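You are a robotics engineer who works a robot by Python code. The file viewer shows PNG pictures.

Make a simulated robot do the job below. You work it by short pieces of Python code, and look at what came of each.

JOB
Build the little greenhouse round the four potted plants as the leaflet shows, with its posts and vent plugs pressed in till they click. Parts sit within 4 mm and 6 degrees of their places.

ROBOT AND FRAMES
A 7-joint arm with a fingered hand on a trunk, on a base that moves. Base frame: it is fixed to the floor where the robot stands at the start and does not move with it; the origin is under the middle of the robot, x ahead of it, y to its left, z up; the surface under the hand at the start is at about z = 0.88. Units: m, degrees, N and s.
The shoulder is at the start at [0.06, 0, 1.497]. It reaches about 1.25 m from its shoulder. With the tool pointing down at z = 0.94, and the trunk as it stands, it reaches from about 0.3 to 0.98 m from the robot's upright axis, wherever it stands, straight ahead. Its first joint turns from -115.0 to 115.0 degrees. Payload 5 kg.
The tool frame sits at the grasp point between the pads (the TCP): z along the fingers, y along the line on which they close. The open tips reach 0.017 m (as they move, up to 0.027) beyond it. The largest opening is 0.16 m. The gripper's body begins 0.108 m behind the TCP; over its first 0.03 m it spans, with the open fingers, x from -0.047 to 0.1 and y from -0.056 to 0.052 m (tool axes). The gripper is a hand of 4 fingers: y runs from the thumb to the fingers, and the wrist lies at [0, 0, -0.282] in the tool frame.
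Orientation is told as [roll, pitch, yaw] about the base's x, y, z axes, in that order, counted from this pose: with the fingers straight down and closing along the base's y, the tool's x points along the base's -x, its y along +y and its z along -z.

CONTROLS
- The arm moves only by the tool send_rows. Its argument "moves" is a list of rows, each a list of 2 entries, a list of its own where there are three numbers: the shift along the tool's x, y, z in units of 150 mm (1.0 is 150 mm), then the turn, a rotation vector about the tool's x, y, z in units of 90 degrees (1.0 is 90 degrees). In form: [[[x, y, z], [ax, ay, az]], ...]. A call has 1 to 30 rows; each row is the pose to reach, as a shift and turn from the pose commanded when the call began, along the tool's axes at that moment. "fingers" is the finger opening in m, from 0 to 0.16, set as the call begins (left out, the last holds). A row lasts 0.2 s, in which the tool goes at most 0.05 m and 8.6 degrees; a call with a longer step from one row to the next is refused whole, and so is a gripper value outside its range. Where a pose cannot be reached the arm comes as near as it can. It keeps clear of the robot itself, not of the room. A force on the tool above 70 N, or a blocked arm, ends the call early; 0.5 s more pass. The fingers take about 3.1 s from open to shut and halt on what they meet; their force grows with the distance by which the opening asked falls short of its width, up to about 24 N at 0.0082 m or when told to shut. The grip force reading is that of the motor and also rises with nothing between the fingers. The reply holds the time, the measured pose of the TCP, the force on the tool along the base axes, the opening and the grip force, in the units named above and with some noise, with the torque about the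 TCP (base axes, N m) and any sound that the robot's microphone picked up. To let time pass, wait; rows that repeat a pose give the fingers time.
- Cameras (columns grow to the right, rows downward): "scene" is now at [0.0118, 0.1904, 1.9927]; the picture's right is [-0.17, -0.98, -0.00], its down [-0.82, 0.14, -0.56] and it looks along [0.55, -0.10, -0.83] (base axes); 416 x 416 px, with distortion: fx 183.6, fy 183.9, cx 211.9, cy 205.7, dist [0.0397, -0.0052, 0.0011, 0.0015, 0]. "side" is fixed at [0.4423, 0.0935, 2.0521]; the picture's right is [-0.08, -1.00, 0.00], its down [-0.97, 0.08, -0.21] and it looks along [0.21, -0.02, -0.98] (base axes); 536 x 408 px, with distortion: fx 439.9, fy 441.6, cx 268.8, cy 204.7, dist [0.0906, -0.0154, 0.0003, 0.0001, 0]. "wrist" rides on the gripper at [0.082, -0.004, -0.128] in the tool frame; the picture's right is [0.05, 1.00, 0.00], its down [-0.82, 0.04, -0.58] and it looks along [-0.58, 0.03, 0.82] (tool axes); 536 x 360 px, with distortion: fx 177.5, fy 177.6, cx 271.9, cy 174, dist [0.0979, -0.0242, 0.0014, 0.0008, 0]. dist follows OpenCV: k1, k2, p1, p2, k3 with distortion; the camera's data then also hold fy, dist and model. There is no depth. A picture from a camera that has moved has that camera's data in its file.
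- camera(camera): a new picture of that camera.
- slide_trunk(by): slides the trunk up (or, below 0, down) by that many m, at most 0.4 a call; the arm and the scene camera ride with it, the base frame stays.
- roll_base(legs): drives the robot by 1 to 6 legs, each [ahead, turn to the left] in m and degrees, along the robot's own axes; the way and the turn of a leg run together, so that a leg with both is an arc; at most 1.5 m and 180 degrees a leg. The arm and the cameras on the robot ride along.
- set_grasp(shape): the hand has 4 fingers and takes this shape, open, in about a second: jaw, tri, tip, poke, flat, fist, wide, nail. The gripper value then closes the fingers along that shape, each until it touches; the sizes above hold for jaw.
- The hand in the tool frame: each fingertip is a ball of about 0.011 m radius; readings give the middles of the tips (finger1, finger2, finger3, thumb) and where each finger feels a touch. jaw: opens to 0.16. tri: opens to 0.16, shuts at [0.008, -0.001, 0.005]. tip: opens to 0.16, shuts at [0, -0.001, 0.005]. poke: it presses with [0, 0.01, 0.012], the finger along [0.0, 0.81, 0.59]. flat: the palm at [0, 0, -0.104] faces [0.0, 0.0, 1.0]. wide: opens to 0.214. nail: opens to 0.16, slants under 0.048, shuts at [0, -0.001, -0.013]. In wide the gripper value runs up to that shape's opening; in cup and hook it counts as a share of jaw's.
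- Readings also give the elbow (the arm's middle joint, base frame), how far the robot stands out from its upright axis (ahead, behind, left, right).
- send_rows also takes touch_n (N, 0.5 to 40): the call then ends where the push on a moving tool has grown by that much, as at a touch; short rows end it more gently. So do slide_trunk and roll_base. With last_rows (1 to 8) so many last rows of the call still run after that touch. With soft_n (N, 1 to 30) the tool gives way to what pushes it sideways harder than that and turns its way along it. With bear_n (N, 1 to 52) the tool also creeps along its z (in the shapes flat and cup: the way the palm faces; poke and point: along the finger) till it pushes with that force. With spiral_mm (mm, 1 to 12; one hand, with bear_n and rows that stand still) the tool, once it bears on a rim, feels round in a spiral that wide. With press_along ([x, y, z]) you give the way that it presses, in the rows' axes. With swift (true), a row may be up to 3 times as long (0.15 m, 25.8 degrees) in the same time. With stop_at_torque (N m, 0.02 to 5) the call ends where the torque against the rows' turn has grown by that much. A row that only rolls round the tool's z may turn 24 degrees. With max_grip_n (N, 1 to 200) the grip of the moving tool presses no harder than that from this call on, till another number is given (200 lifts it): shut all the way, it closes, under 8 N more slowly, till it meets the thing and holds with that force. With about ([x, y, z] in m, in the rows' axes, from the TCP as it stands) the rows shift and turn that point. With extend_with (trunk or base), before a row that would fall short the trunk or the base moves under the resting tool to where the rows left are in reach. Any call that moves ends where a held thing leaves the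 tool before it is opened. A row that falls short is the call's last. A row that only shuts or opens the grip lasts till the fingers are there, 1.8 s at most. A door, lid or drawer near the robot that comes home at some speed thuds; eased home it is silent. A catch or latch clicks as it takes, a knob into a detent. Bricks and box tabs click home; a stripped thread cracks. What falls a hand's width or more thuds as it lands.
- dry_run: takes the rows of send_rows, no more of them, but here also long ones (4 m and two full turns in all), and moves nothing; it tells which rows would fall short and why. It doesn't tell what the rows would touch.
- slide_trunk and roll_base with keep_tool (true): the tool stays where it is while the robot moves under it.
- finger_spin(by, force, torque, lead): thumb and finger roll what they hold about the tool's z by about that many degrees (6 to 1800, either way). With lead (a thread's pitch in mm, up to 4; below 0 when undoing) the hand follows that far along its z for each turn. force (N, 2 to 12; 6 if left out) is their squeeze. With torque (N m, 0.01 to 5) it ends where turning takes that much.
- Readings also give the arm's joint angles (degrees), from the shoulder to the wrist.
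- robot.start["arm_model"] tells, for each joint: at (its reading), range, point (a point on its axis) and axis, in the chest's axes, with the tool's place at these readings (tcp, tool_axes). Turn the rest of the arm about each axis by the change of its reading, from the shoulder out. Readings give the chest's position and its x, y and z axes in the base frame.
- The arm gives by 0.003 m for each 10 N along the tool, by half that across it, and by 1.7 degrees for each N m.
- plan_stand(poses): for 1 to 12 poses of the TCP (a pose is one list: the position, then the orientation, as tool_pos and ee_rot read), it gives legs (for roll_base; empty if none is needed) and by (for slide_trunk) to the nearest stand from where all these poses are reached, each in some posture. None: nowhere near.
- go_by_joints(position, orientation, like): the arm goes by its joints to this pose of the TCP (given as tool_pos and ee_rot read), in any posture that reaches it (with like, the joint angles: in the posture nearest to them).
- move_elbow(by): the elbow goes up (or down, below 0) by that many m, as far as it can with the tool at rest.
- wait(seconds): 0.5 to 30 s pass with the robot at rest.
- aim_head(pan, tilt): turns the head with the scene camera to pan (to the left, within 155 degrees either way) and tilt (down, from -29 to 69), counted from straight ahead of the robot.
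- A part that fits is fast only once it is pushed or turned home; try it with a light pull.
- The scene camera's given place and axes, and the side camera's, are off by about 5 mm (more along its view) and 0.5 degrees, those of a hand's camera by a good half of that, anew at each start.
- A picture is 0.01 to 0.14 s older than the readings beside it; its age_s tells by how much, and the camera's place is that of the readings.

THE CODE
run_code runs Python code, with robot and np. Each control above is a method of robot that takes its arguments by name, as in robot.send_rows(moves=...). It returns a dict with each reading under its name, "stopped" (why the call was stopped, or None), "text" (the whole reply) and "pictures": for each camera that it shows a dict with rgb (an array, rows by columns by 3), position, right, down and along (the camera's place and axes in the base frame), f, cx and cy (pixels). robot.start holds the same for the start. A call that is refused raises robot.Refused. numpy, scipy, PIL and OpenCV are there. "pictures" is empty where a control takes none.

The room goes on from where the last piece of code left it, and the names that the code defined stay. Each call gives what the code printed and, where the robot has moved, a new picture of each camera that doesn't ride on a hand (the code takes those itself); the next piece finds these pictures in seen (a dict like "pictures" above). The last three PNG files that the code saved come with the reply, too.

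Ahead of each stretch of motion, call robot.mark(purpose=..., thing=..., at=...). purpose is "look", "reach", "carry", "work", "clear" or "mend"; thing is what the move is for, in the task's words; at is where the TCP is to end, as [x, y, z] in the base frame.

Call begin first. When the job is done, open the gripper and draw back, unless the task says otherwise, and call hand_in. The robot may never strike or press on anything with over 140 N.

Request:
begin()

```text
The code runs in /workdir/runs/start0.
t: 0.0
tool_pos: [0.4518, -0.3906, 1.1351]
ee_rot: [0.1, -0.1, -0.1]
ft_force: [0.2, 0.6, 0.7]
moment: [0.0, 0.03, -0.01]
grip_width: 0.1602
grasp_force: 0.1
shape: jaw
fingertips: [[0.03, 0.0893, 0.0066], [-0.0003, 0.0895, 0.0061], [-0.03, 0.0898, 0.0064], [0.0002, -0.0919, 0.0043]]
joint angles: [50.5, 42.0, 6.6, 119.7, -13.6, 19.0, -122.6]
elbow: [0.2943, -0.277, 1.8418]
trunk travel left (down, up): [-0.852, 0.138]
robot x, y, heading: [-0.0017, 0.0003, 0.0]
stands out: [0.518, 0.31, 0.35, 0.498]
chest position: [0.0006, 0.0007, 1.4978]
chest axes: [[1.0, 0.0, -0.0001], [0.0, 1.0, 0.0001], [0.0001, -0.0001, 1.0]]
head pan, tilt: [-9.9, 56.3]
at 0 s; pictures: scene, side
```

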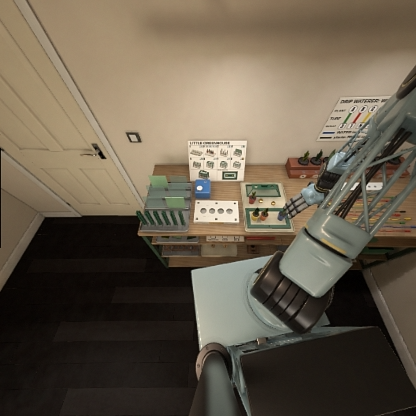

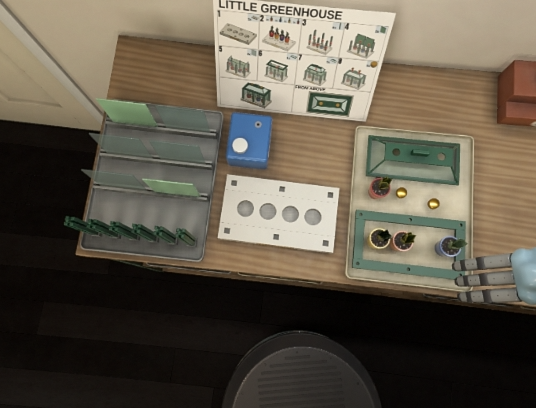

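```python
from PIL import Image
import cv2
print(robot.start.keys())
print(robot.start['arm_model'])
for k,v in robot.start['pictures'].items():
    print(k,{a:b for a,b in v.items() if a!='rgb'})
def save(p,name,box=None,s=1):
    im=Image.fromarray(np.asarray(p['rgb'] if isinstance(p,dict) else p).astype(np.uint8))
    if box: im=im.crop(box)
    im=im.resize((int(im.width*s),int(im.height*s)),Image.LANCZOS)
    im.save(name)
P=robot.start['pictures']
save(P['side'],'a.png',(200,0,410,130),6)
save(P['side'],'b.png',(50,90,350,280),4)
save(P['side'],'c.png',(320,110,500,300),6)
print([m for m in dir(robot) if not m.startswith('_')])
```

```text
dict_keys(['stopped', 'text', 't', 'tool_pos', 'ee_rot', 'ft_force', 'moment', 'grip_width', 'grasp_force', 'shape', 'fingertips', 'joint angles', 'elbow', 'trunk travel left (down, up)', 'robot x, y, heading', 'stands out', 'chest position', 'chest axes', 'head pan, tilt', 'pictures', 'arm_model'])
{'at': [50.48, 42.0, 6.63, 119.66, -13.63, 19.03, -122.64], 'range': [[-112.0, 112.0], [-18.0, 155.0], [-147.0, 147.0], [2.0, 147.0], [-164.0, 164.0], [-115.0, 115.0], [-172.0, 172.0]], 'point': [[0.0599, 0.0002, -0.0999], [0.0599, 0.0002, 0.0001], [0.1237, -0.0771, 0.1114], [0.2966, -0.2789, 0.3424], [0.365, -0.3348, 0.2167], [0.4512, -0.3898, -0.0795], [0.4512, -0.3898, -0.1495]], 'axis': [[0.0001, -0.0001, -1.0], [0.7714, 0.6363, 0.0], [0.4257, -0.5161, 0.7433], [0.7117, 0.6983, 0.0772], [0.2749, -0.1757, -0.9453], [0.5393, 0.8421, 0.0003], [0.0003, 0.0002, -1.0]], 'slides': [False, False, False, False, False, False, False], 'tcp': [0.4513, -0.3898, -0.3612], 'tool_axes': [[-1.0, -0.0001, -0.0003], [-0.0001, 1.0, 0.0002], [0.0003, 0.0002, -1.0]]}
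scene {'position': array([0.0118, 0.1904, 1.9927]), 'right': array([-1.723e-01, -9.850e-01, -1.000e-04]), 'down': array([-0.8194,  0.1434, -0.5551]), 'along': array([ 0.5468, -0.0955, -0.8318]), 'f': 183.6, 'cx': 211.9, 'cy': 205.7, 'fy': 183.9, 'dist': array([ 0.0397, -0.0052,  0.0011,  0.0015,  0.    ]), 'model': 'radial', 'age_s': 0.11}
wrist {'position': array([ 0.3708, -0.3932,  1.2627]), 'right': array([-0.0521,  0.9987, -0.    ]), 'down': array([0.8152, 0.0426, 0.5776]), 'along': array([ 0.5769,  0.0301, -0.8163]), 'f': 177.5, 'cx': 271.9, 'cy': 174.0, 'fy': 177.6, 'dist': array([ 0.0979, -0.0242,  0.0014,  0.0008,  0.    ]), 'model': 'radial', 'age_s': 0.101}
side {'position': array([0.4423, 0.0935, 2.0521]), 'right': array([-0.079 , -0.9969,  0.    ]), 'down': array([-0.9744,  0.0772, -0.211 ]), 'along': array([ 0.2103, -0.0167, -0.9775]), 'f': 439.9, 'cx': 268.8, 'cy': 204.7, 'fy': 441.6, 'dist': array([ 0.0906, -0.0154,  0.0003,  0.0001,  0.    ]), 'model': 'radial', 'age_s': 0.12}
['Refused', 'start']
at 0 s; pictures: a.png, b.png, c.png
```

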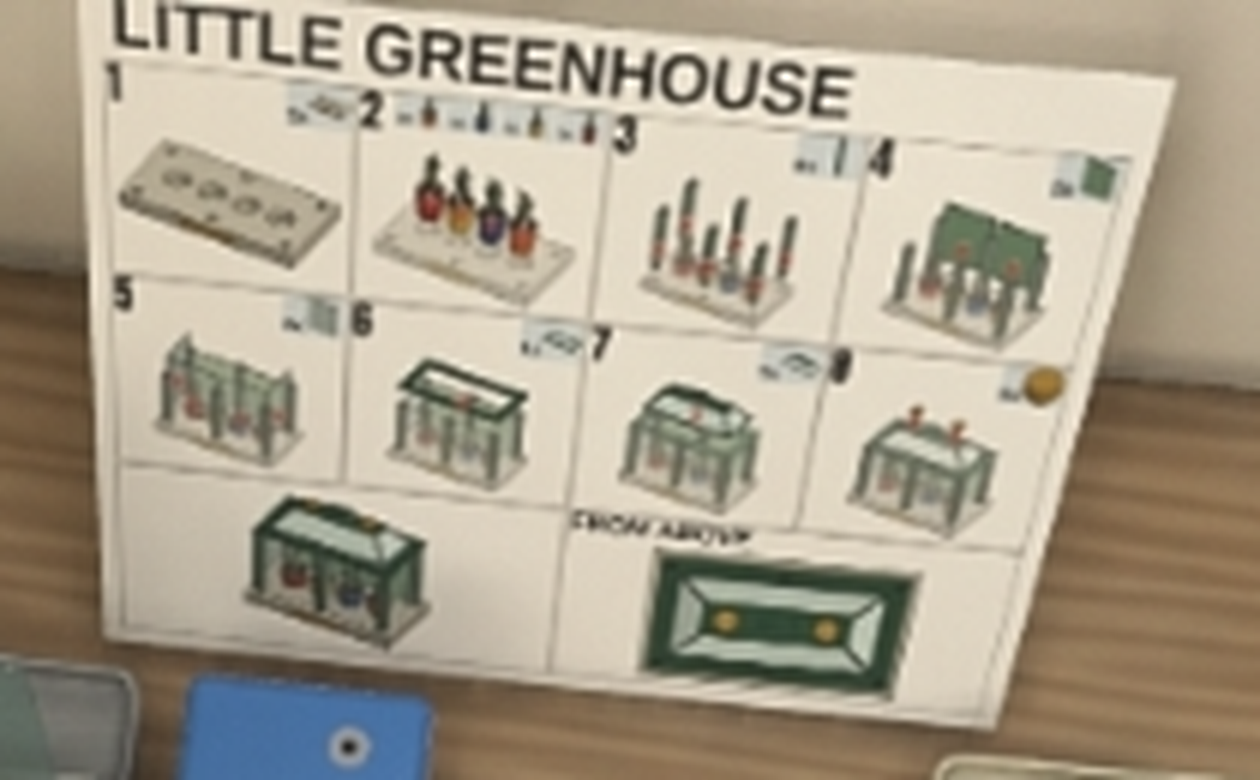

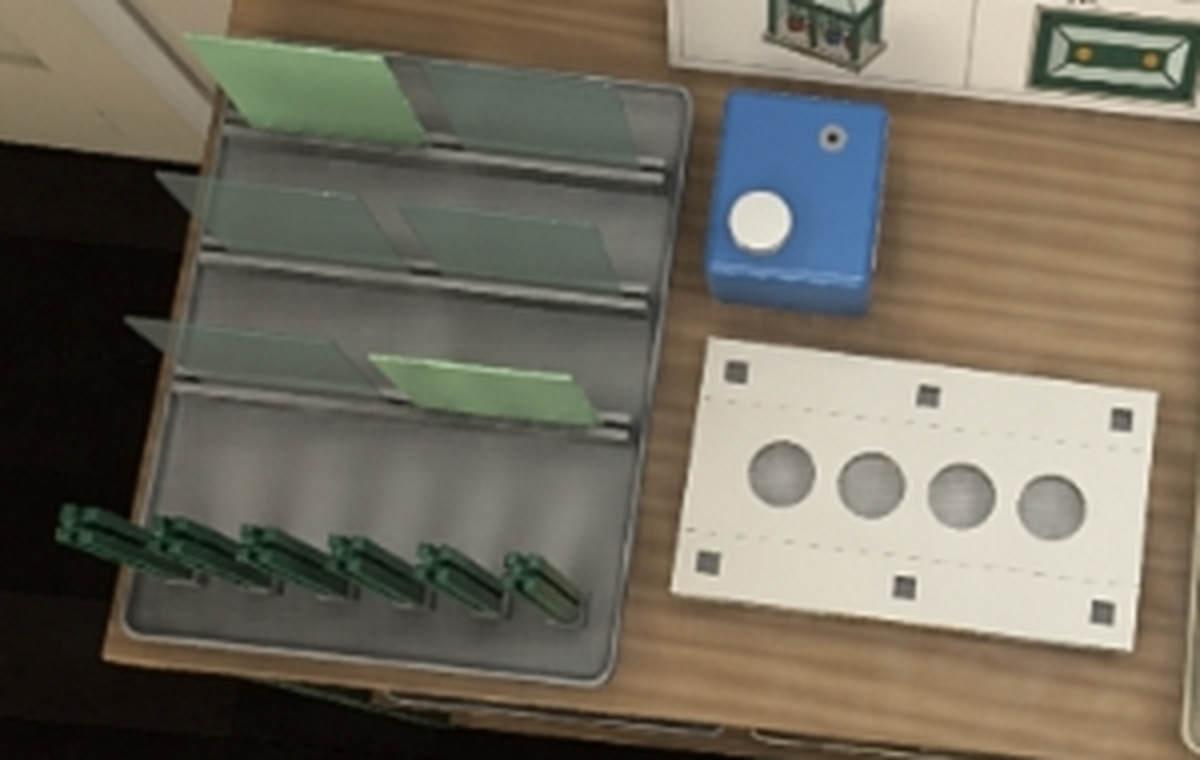

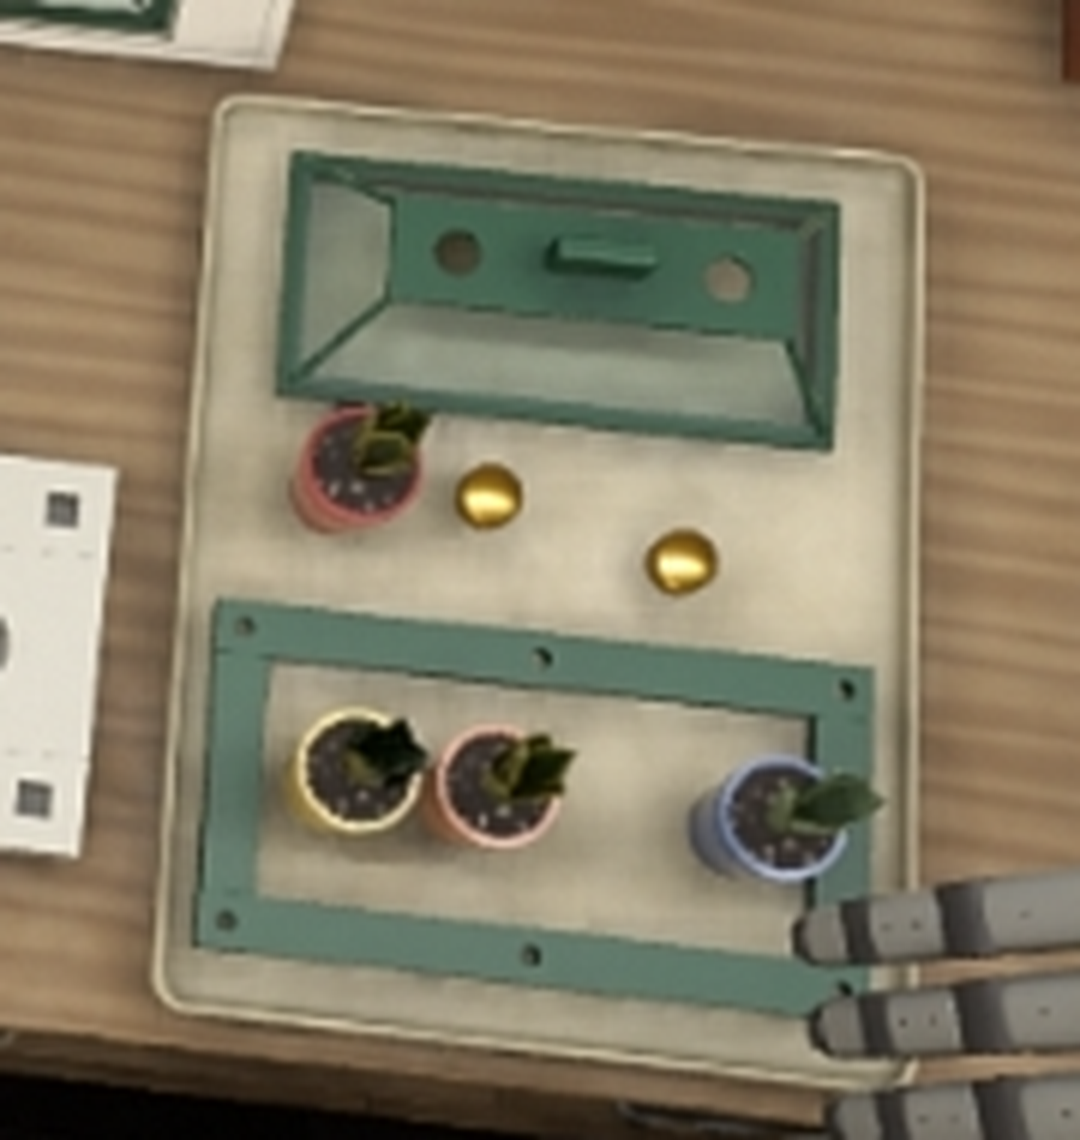

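```python
def cam(name,n=1):
    ps=[]
    for i in range(n):
        r=robot.camera(camera=name)
        ps.append(r['pictures'][name])
    p=dict(ps[-1]); p['rgb']=np.mean([q['rgb'].astype(float) for q in ps],0)
    for k in ('position','right','down','along'): p[k]=np.mean([q[k] for q in ps],0)
    return p
S0=cam('side',8); W0=cam('wrist',4); C0=cam('scene',8)
save(S0,'a.png',(215,5,400,70),8)
save(W0,'b.png',None,2.5)
save(C0,'c.png',(130,125,330,255),7)
```

```text
at 0 s; pictures: a.png, b.png, c.png
```

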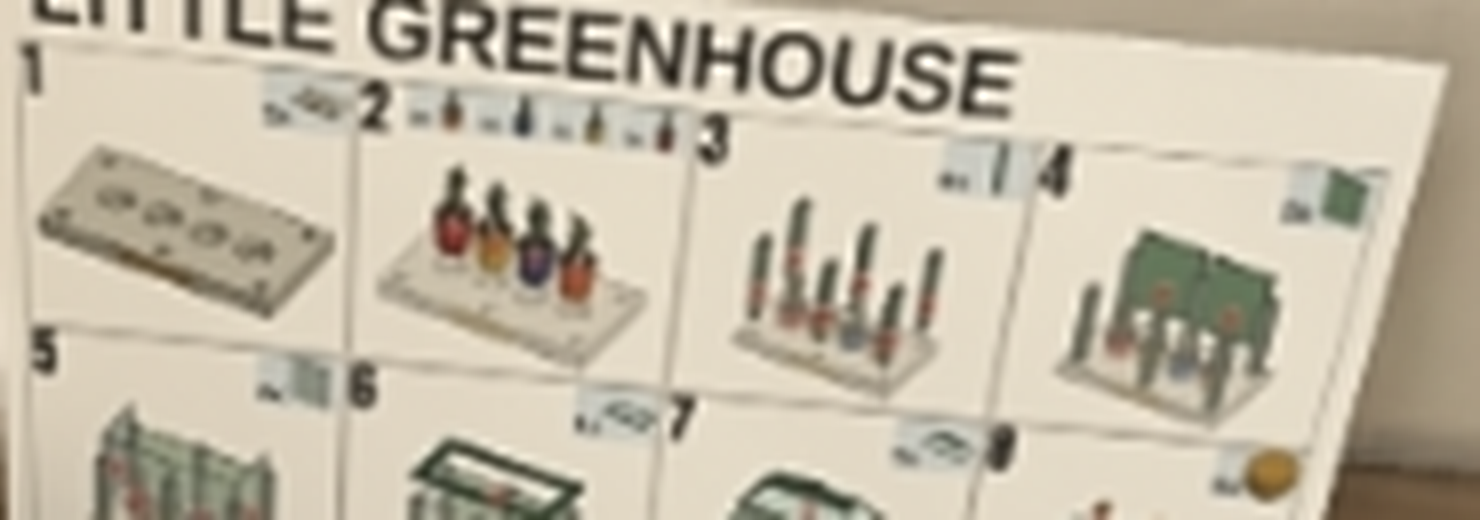

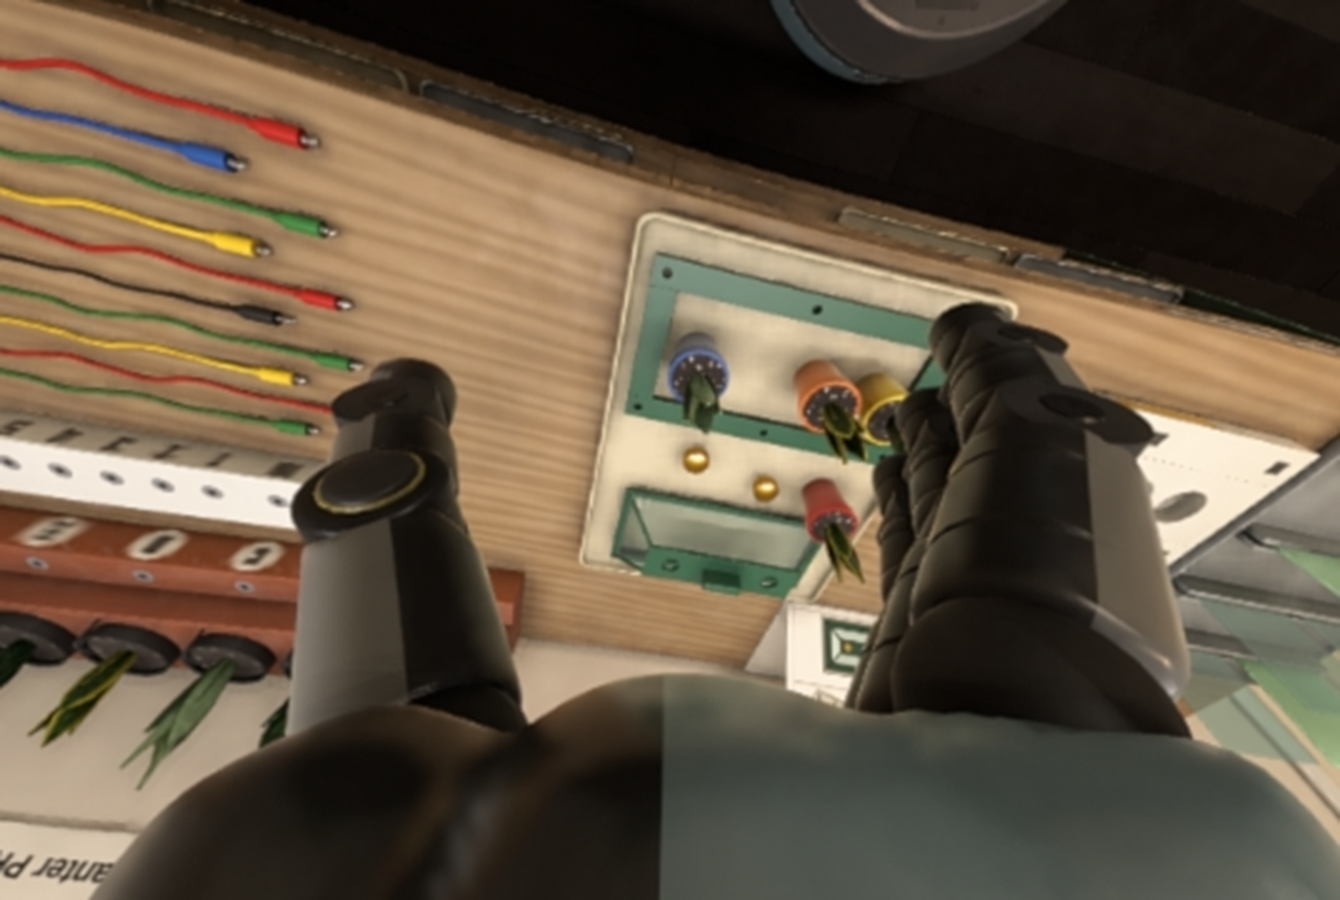

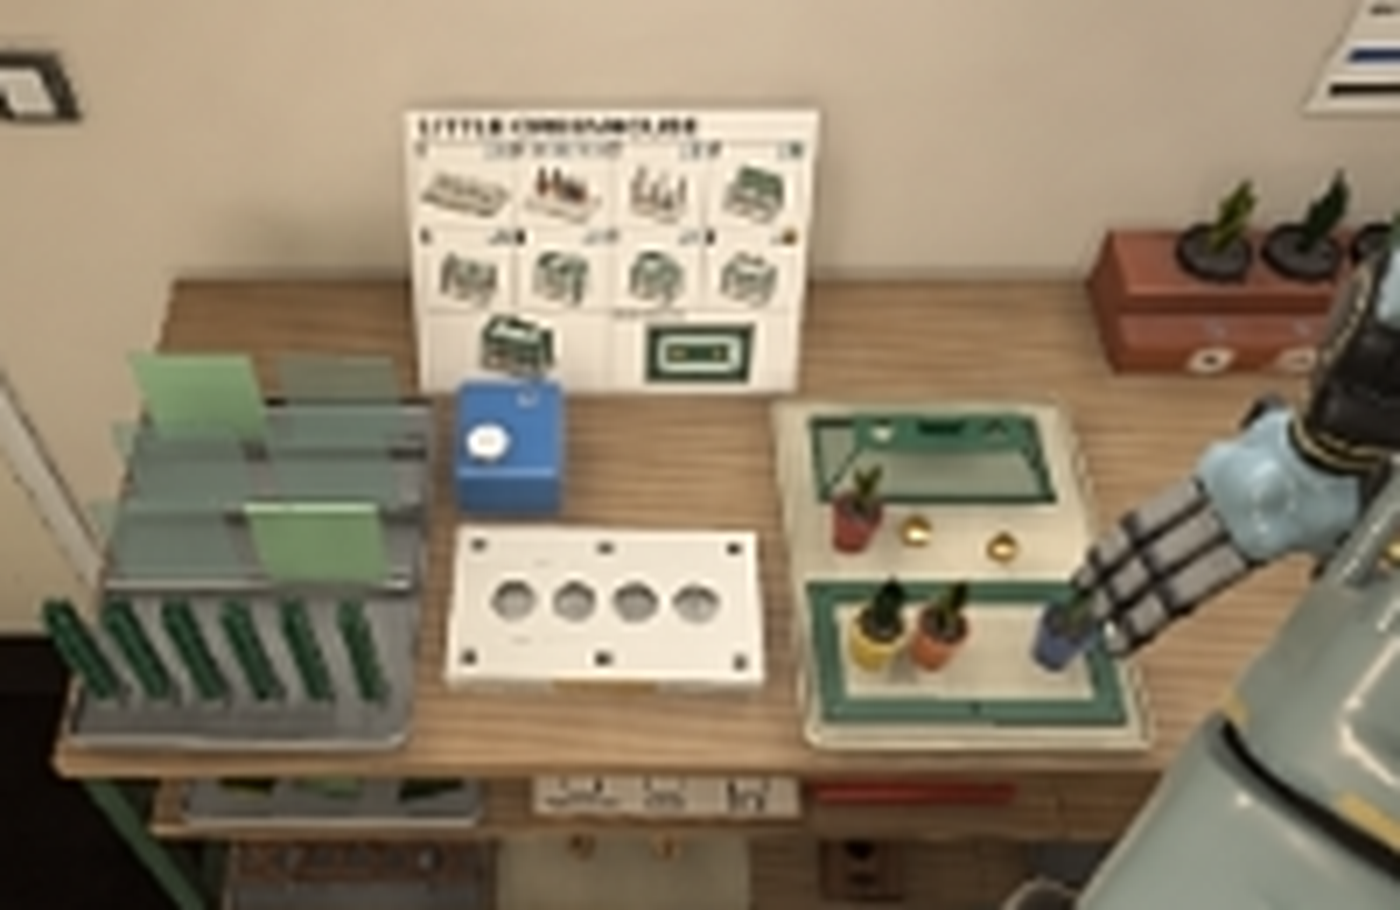

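```python
from scipy.spatial.transform import Rotation as Rot
from scipy.optimize import least_squares
np.set_printoptions(precision=4,suppress=True,linewidth=160)
def KM(p): return np.array([[p['f'],0,p['cx']],[0,p['fy'],p['cy']],[0,0,1.]])
def CR(p):
    R=np.array([p['right'],p['down'],p['along']],float)
    u,s,vt=np.linalg.svd(R); return u@vt
def ray(p,uv):
    uv=np.array(uv,float).reshape(-1,1,2)
    n=cv2.undistortPointsIter(uv,KM(p),np.array(p['dist'],float),None,None,(cv2.TERM_CRITERIA_COUNT|cv2.TERM_CRITERIA_EPS,50,1e-10)).reshape(-1,2)
    d=np.c_[n,np.ones(len(n))]@CR(p)
    return d/np.linalg.norm(d,axis=1,keepdims=True)
def onz(p,uv,z):
    d=ray(p,uv); o=np.array(p['position'])
    t=(z-o[2])/d[:,2]
    return np.squeeze(o+d*t[:,None])
def proj(p,X):
    X=np.array(X,float).reshape(-1,3)
    c=(X-np.array(p['position']))@CR(p).T
    x=c[:,0]/c[:,2]; y=c[:,1]/c[:,2]
    k1,k2,p1,p2,k3=p['dist']; r2=x*x+y*y
    f=1+k1*r2+k2*r2*r2+k3*r2**3
    xd=x*f+2*p1*x*y+p2*(r2+2*x*x); yd=y*f+p1*(r2+2*y*y)+2*p2*x*y
    return np.squeeze(np.c_[p['f']*xd+p['cx'],p['fy']*yd+p['cy']])
def tri(obs):
    A=np.zeros((3,3));b=np.zeros(3)
    for p,uv in obs:
        d=ray(p,uv)[0];M=np.eye(3)-np.outer(d,d);A+=M;b+=M@np.array(p['position'])
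    X=np.linalg.solve(A,b)
    return X,[np.round(proj(p,X)-np.array(uv),1) for p,uv in obs]
def zoom(p,name,box,s,grid=10,pts=None,gamma=1.0,lines=None):
    rgb=np.asarray(p['rgb'] if isinstance(p,dict) else p).astype(float)
    rgb=255*(np.clip(rgb,0,255)/255)**gamma
    x0,y0,x1,y1=[int(v) for v in box]
    im=Image.fromarray(rgb.astype(np.uint8)).crop((x0,y0,x1,y1)).resize((int((x1-x0)*s),int((y1-y0)*s)),Image.BICUBIC)
    a=np.array(im)
    f=lambda u,v:(int(round((u-x0+0.5)*s-0.5)),int(round((v-y0+0.5)*s-0.5)))
    if grid:
        for u in range(-(-x0//grid)*grid,x1,grid):
            X=f(u,0)[0]; cv2.line(a,(X,0),(X,8),(255,0,255),1); cv2.putText(a,str(u),(X-12,20),0,0.4,(255,0,255),1)
            for v in range(-(-y0//grid)*grid,y1,grid):
                cv2.circle(a,f(u,v),1,(255,0,255),-1)
        for v in range(-(-y0//grid)*grid,y1,grid):
            Y=f(0,v)[1]; cv2.line(a,(0,Y),(8,Y),(255,0,255),1); cv2.putText(a,str(v),(10,Y+4),0,0.4,(255,0,255),1)
    if pts is not None:
        for u,v in np.array(pts).reshape(-1,2):
            cv2.drawMarker(a,f(u,v),(255,0,0),cv2.MARKER_CROSS,9,1)
    if lines is not None:
        for L in lines:
            L=np.array(L).reshape(-1,2)
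            for i in range(len(L)-1): cv2.line(a,f(*L[i]),f(*L[i+1]),(255,40,40),1,cv2.LINE_AA)
    if name: Image.fromarray(a).save(name)
    return a
def unz(xy,box,s): # zoomed px -> original px
    return (np.array(xy,float)+0.5)/s-0.5+np.array(box[:2])
zoom(S0,'a.png',(210,165,350,260),10)
zoom(S0,'b.png',(55,195,215,265),9)
zoom(C0,'c.png',(132,170,252,240),12)
```

```text
at 0 s; pictures: a.png, b.png, c.png
```

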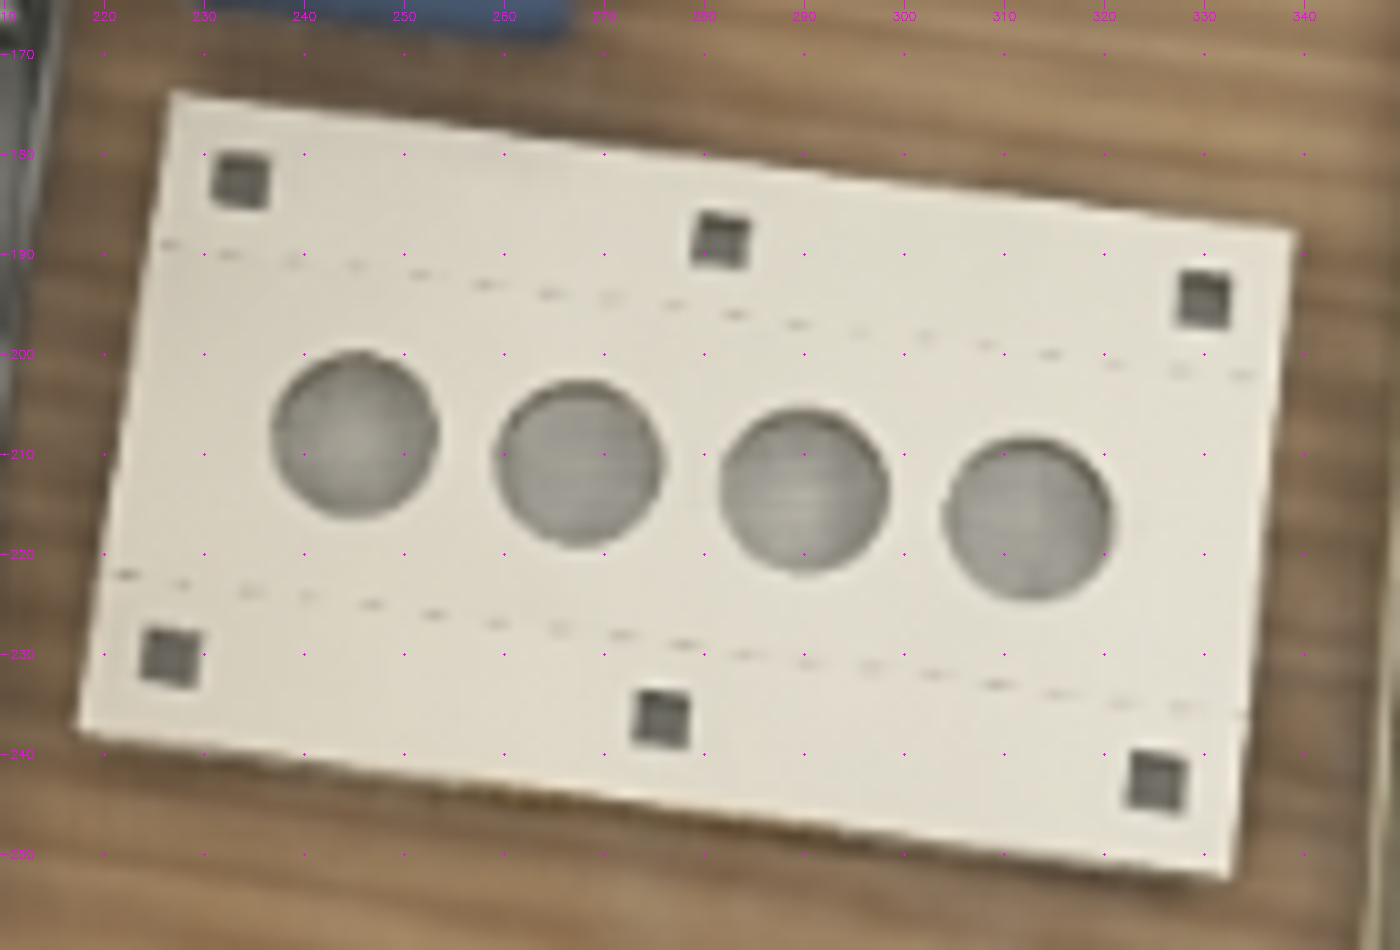

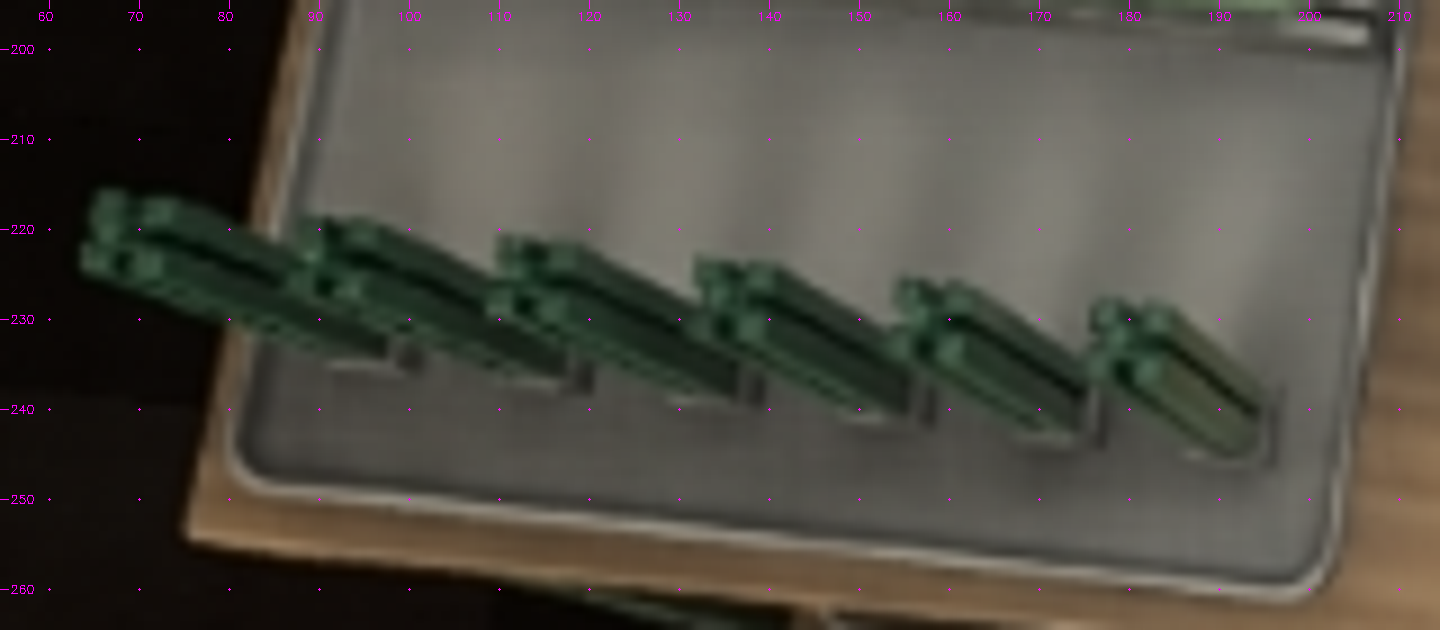

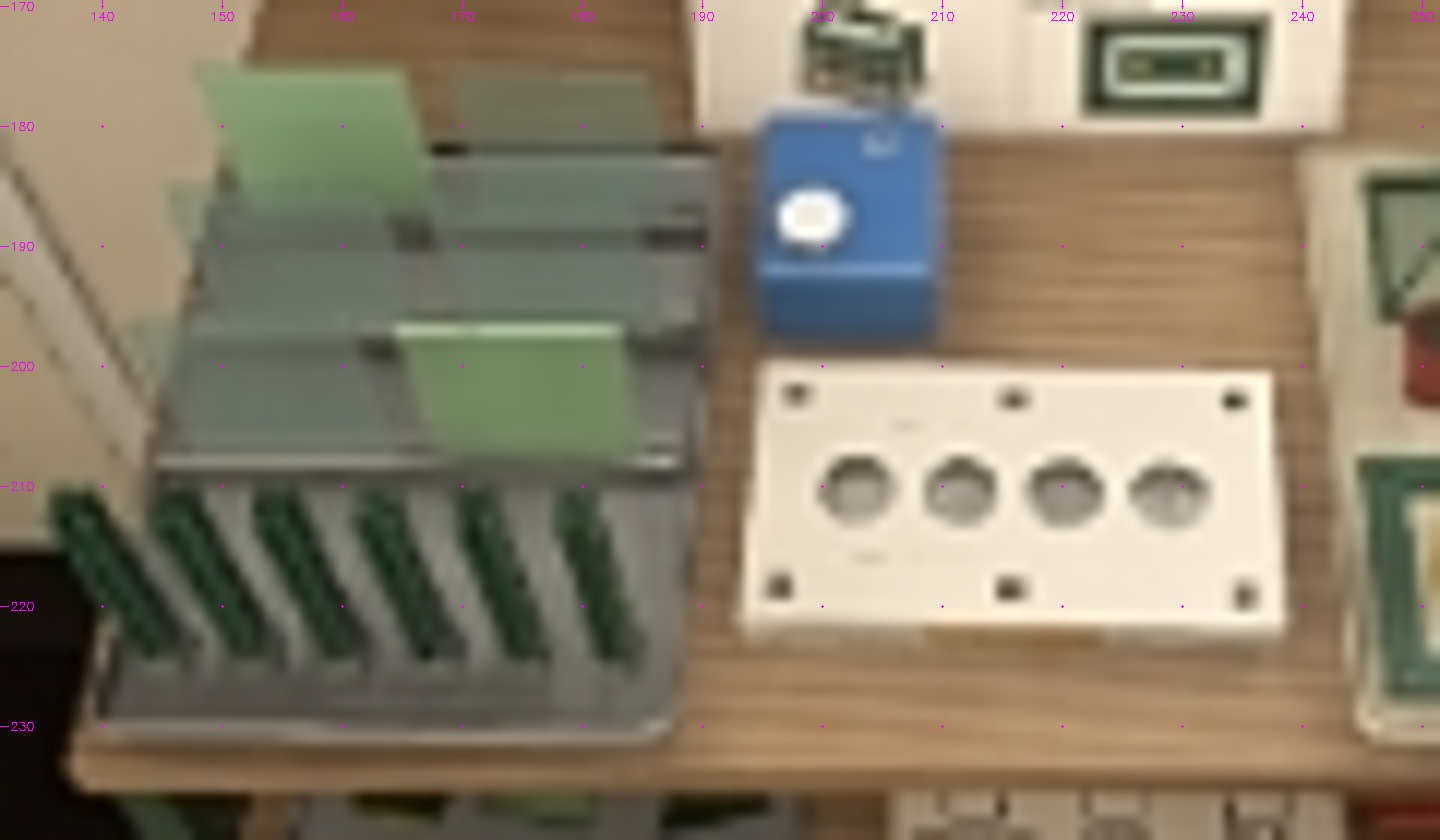

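```python
bs=(210,165); bc=(132,170)
sh=[unz(x,bs,10) for x in [(240,180),(720,240),(1204,299),(171,657),(661,718),(1156,781)]]
ch=[unz(x,bc,12) for x in [(796,393),(1013,399),(1234,401),(779,586),(1009,589),(1245,596)]]
for a,b in zip(sh,ch): print(tri([(S0,a),(C0,b)]), onz(S0,a,0.90))
sp=[unz(x,bs,10) for x in [(355,435),(579,463),(804,490),(1029,518)]]
for a in sp: print('pot hole',onz(S0,a,0.90))
for x in [(170,90),(1298,231),(76,732),(1233,879)]: print('corner',onz(S0,unz(x,bs,10),0.90))
# posts top
st=[unz(x,(55,195),9) for x in [(128,235),(335,260),(530,280),(730,298),(927,320),(1130,342)]]
ct=[unz(x,bc,12) for x in [(72,507),(176,505),(276,505),(378,505),(480,505),(578,505)]]
for a,b in zip(st,ct): print(tri([(S0,a),(C0,b)]))
zoom(S0,'a.png',(350,125,480,205),11)
zoom(S0,'b.png',(345,195,480,295),10)
zoom(W0,'c.png',(230,80,370,245),8)
```

```text
(array([0.7468, 0.1613, 0.943 ]), [array([0.1, 0. ]), array([-0., -0.])]) [0.7586 0.1641 0.9   ]
(array([0.721 , 0.038 , 0.9429]), [array([0.1, 0. ]), array([-0., -0.])]) [0.7318 0.036  0.9   ]
(array([ 0.6939, -0.0852,  0.9487]), [array([0.3, 0. ]), array([-0.1,  0. ])]) [ 0.7052 -0.0922  0.9   ]
(array([0.6243, 0.1871, 0.9372]), [array([0., 0.]), array([-0., -0.])]) [0.6304 0.1903 0.9   ]
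(array([0.5981, 0.0634, 0.9418]), [array([0.1, 0. ]), array([-0., -0.])]) [0.604  0.0625 0.9   ]
(array([ 0.5721, -0.0614,  0.9414]), [array([0.6, 0.1]), array([-0.2, -0. ])]) [ 0.5773 -0.0656  0.9   ]
pot hole [0.6861 0.1379 0.9   ]
pot hole [0.6738 0.0788 0.9   ]
pot hole [0.6618 0.0195 0.9   ]
pot hole [ 0.6495 -0.0395  0.9   ]
corner [0.7853 0.1815 0.9   ]
corner [ 0.7219 -0.1194  0.9   ]
corner [0.6126 0.2164 0.9   ]
corner [ 0.5504 -0.0828  0.9   ]
(array([0.653 , 0.524 , 1.0684]), [array([0.2, 0. ]), array([-0.1, -0. ])])
(array([0.6415, 0.4723, 1.0738]), [array([0.1, 0. ]), array([-0.1, -0. ])])
(array([0.6323, 0.4244, 1.0752]), [array([0.3, 0. ]), array([-0.1, -0. ])])
(array([0.6238, 0.3758, 1.0751]), [array([0.4, 0.1]), array([-0.2, -0. ])])
(array([0.6138, 0.3269, 1.0773]), [array([0.6, 0.1]), array([-0.2, -0. ])])
(array([0.6044, 0.2785, 1.0784]), [array([0.1, 0. ]), array([-0., -0.])])
at 0 s; pictures: a.png, b.png, c.png
```

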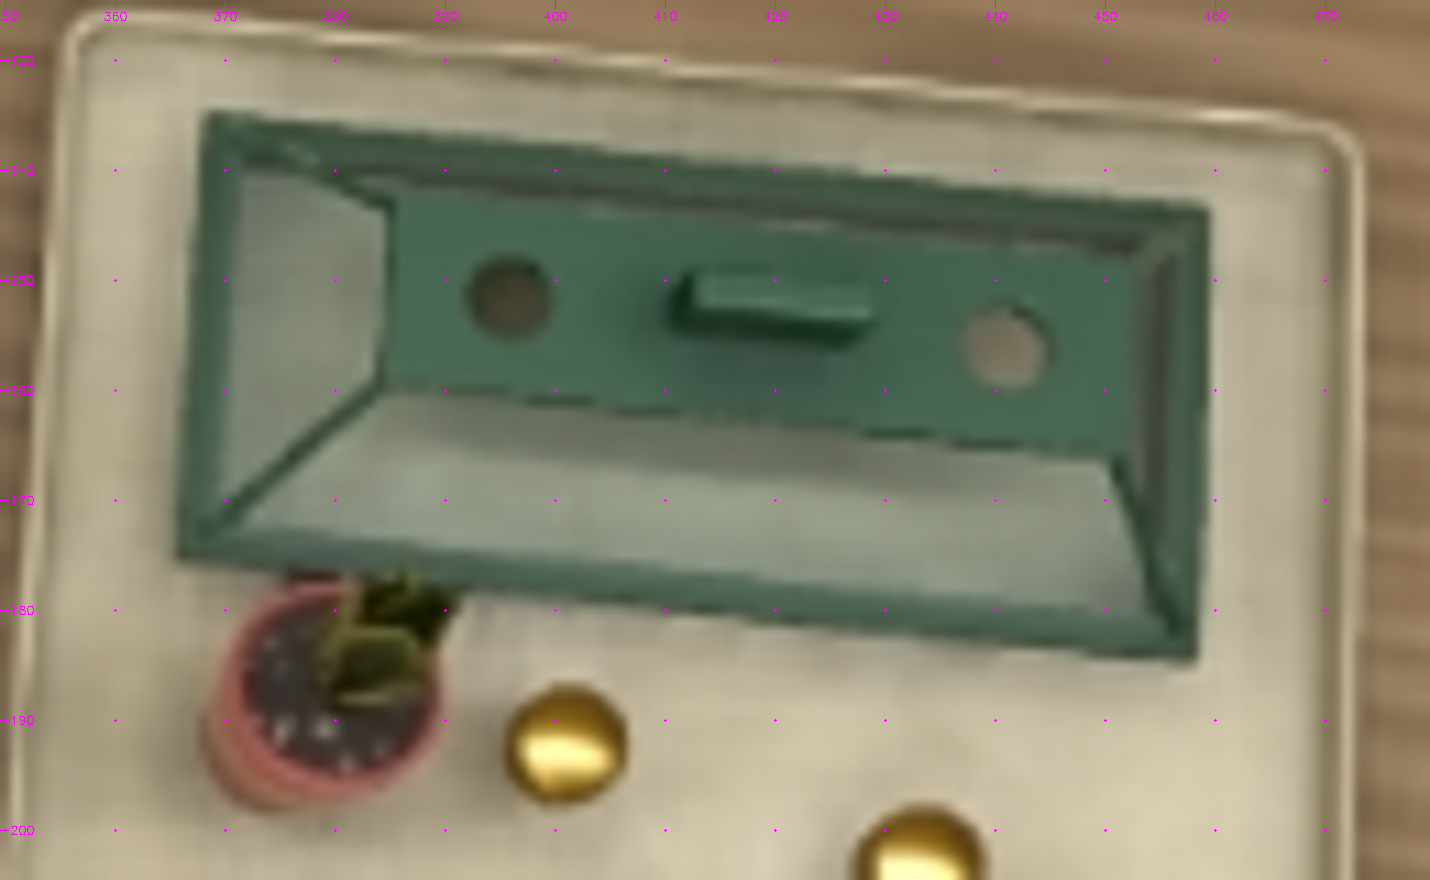

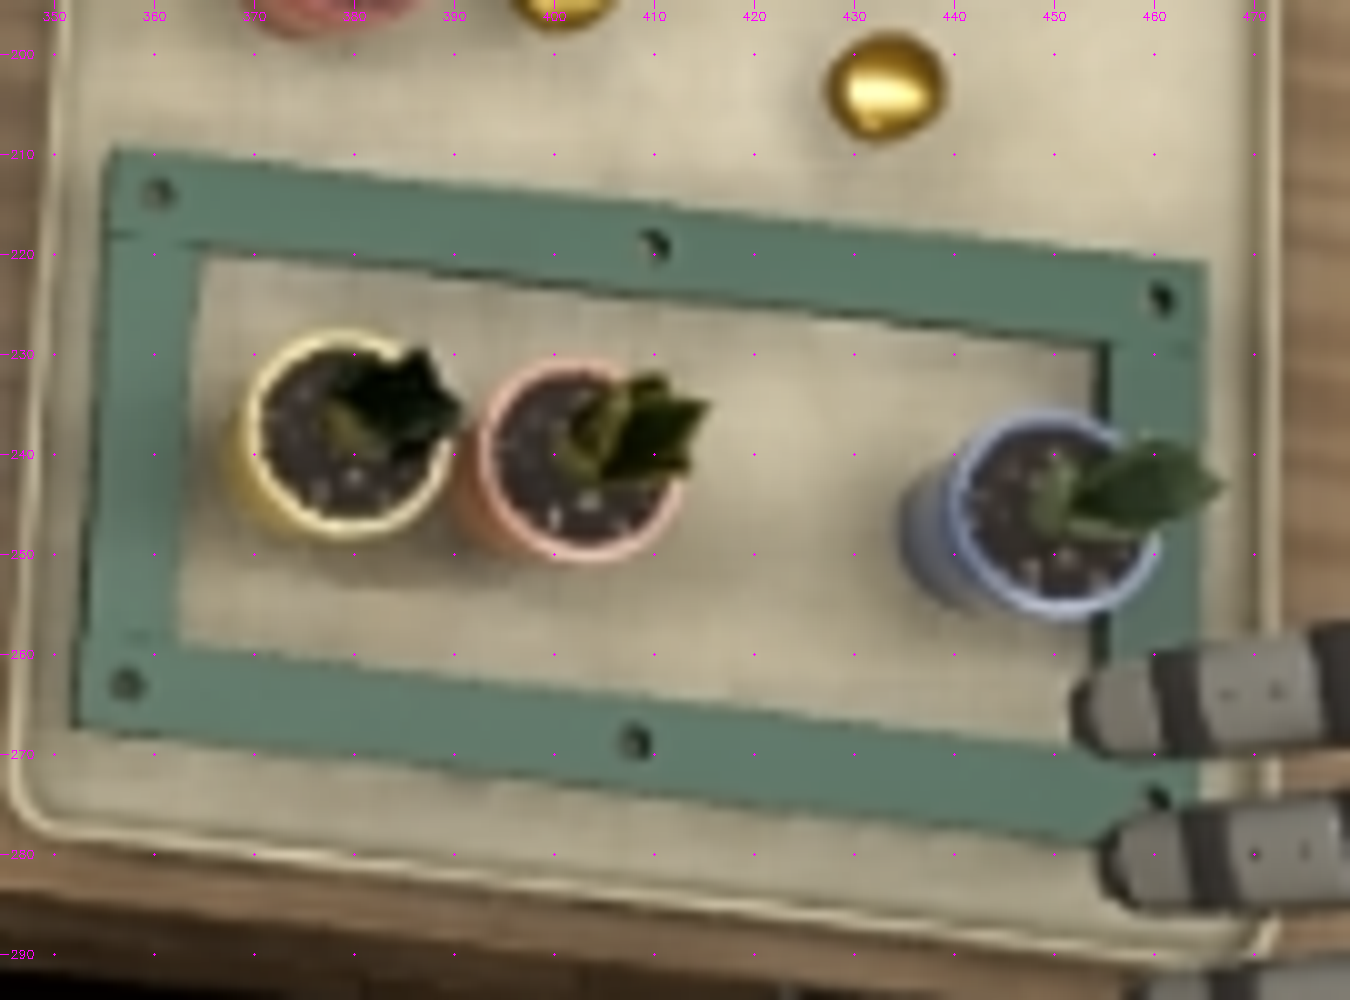

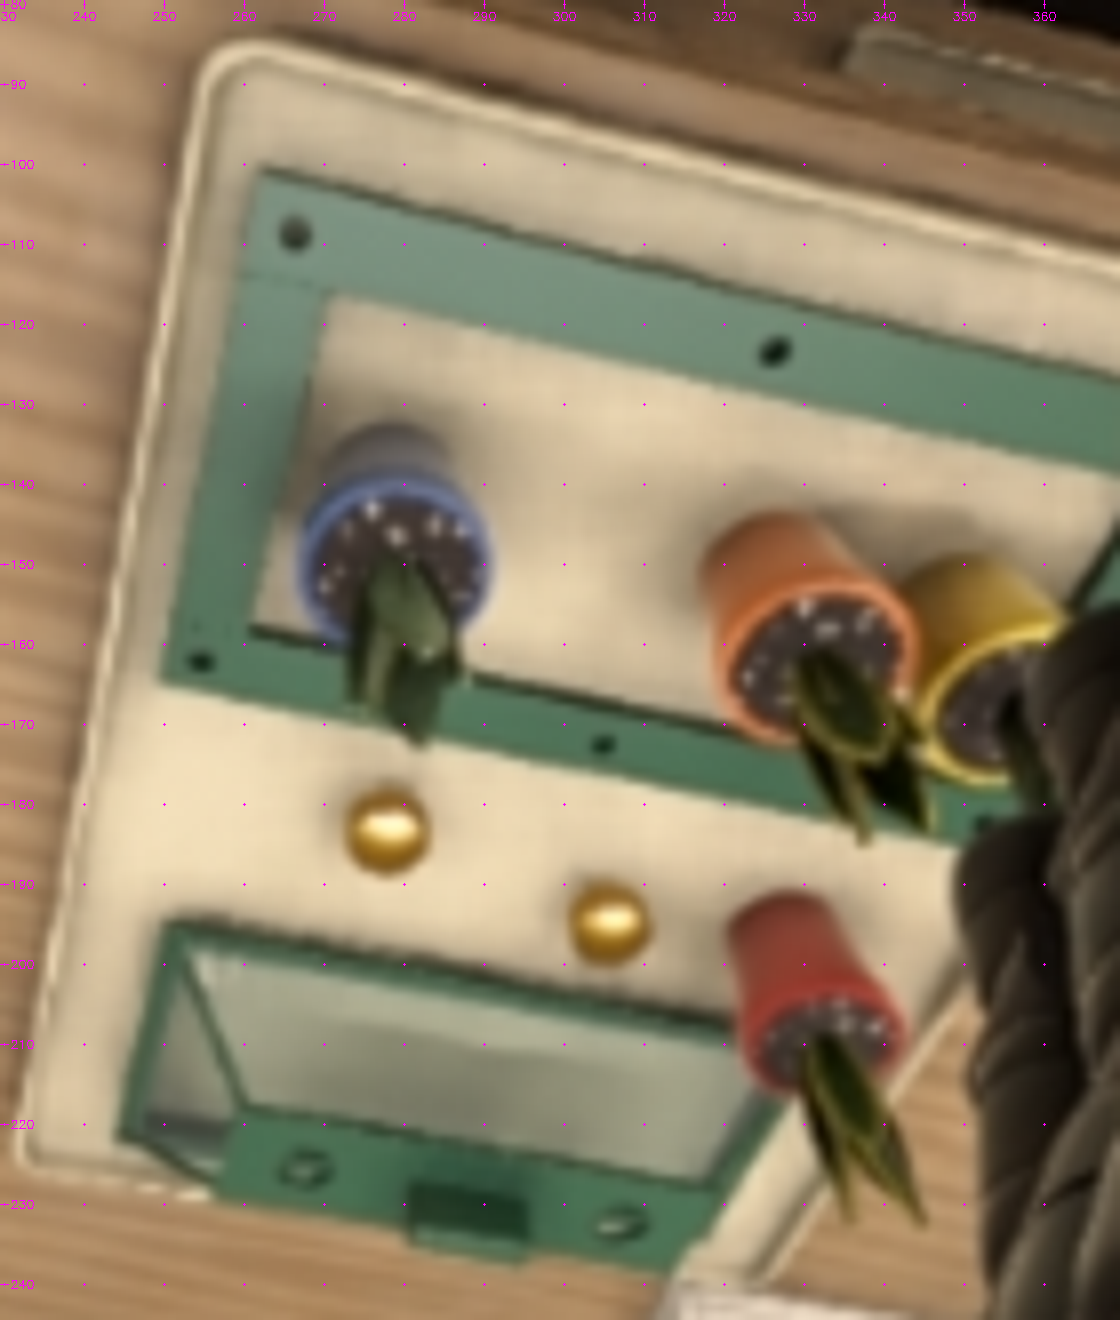

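```python
A=lambda x,y:unz((x,y),(350,125),11); B=lambda x,y:unz((x,y),(345,195),10); Cw=lambda x,y:unz((x,y),(230,80),8)
M0={'fr_hole_FR':(B(1158,798),Cw(295,234)),'fr_hole_FM':(B(635,742),Cw(775,351)),'fr_hole_BR':(B(1160,298),Cw(201,661)),'fr_hole_BM':(B(655,245),Cw(603,745)),
'fr_c_BR':(B(1208,262),Cw(158,683)),'fr_in_BR':(B(1110,342),Cw(250,622)),
'plugR':(B(885,87),Cw(387,833)),'plugL':(A(566,744),Cw(609,925)),'blue':(B(1055,513),Cw(394,565)),'orange':(B(581,461),Cw(818,662)),'red':(A(331,680),Cw(826,1040)),
'roof_FR':(A(1197,660),Cw(165,921)),'roof_BR':(A(1209,208),Cw(116,1138)),'roofh_R':(A(1005,346),Cw(305,1170)),'roofh_L':(A(510,299),Cw(620,1224)),'rooftopFR':(A(1110,458),Cw(247,1105)),'rooftopFL':(A(385,385),Cw(708,1188))}
for k,(a,b) in M0.items(): print(k,*tri([(S0,a),(W0,b)]))
zoom(C0,'a.png',(238,175,308,240),18)
zoom(S0,'b.png',(70,90,230,210),9)
zoom(W0,'c.png',(420,140,536,330),7)
```

```text
fr_hole_FR [ 0.4715 -0.3989  0.8977] [array([-0. ,  0.1]), array([-0.1,  0.1])]
fr_hole_FM [ 0.4955 -0.2722  0.8936] [array([ 0.1, -0.3]), array([ 0.2, -0.3])]
fr_hole_BR [ 0.5991 -0.4236  0.8936] [array([-0.2,  0.1]), array([-0.2,  0.1])]
fr_hole_BM [ 0.6233 -0.2965  0.8935] [array([-0.,  0.]), array([-0.,  0.])]
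fr_c_BR [ 0.6075 -0.4369  0.8943] [array([-0.2,  0.2]), array([-0.2,  0.2])]
fr_in_BR [ 0.5884 -0.4099  0.8889] [array([-0.5,  0.5]), array([-0.5,  0.5])]
plugR [ 0.6607 -0.3621  0.8954] [array([ 0., -0.]), array([ 0., -0.])]
plugL [ 0.6974 -0.2829  0.8947] [array([-0.,  0.]), array([-0.,  0.])]
blue [ 0.5417 -0.3702  0.9353] [array([-0.1,  0.1]), array([-0.1,  0.1])]
orange [ 0.5636 -0.2556  0.937 ] [array([ 0.1, -0.1]), array([ 0.1, -0.1])]
red [ 0.7084 -0.2174  0.9337] [array([-0.1,  0.1]), array([-0.1,  0.1])]
roof_FR [ 0.7064 -0.4366  0.8923] [array([-0.2,  0.1]), array([-0.2,  0.1])]
roof_BR [ 0.8203 -0.4577  0.8923] [array([-0.4,  0.2]), array([-0.3,  0.2])]
roofh_R [ 0.7754 -0.3838  0.9398] [array([ 0., -0.]), array([ 0., -0.])]
roofh_L [ 0.797  -0.2705  0.9401] [array([ 0.1, -0.1]), array([ 0.1, -0.1])]
rooftopFR [ 0.7467 -0.4047  0.9371] [array([-0.1,  0. ]), array([-0.,  0.])]
rooftopFL [ 0.7805 -0.2406  0.9352] [array([ 0.4, -0.4]), array([ 0.4, -0.3])]
at 0 s; pictures: a.png, b.png, c.png
```

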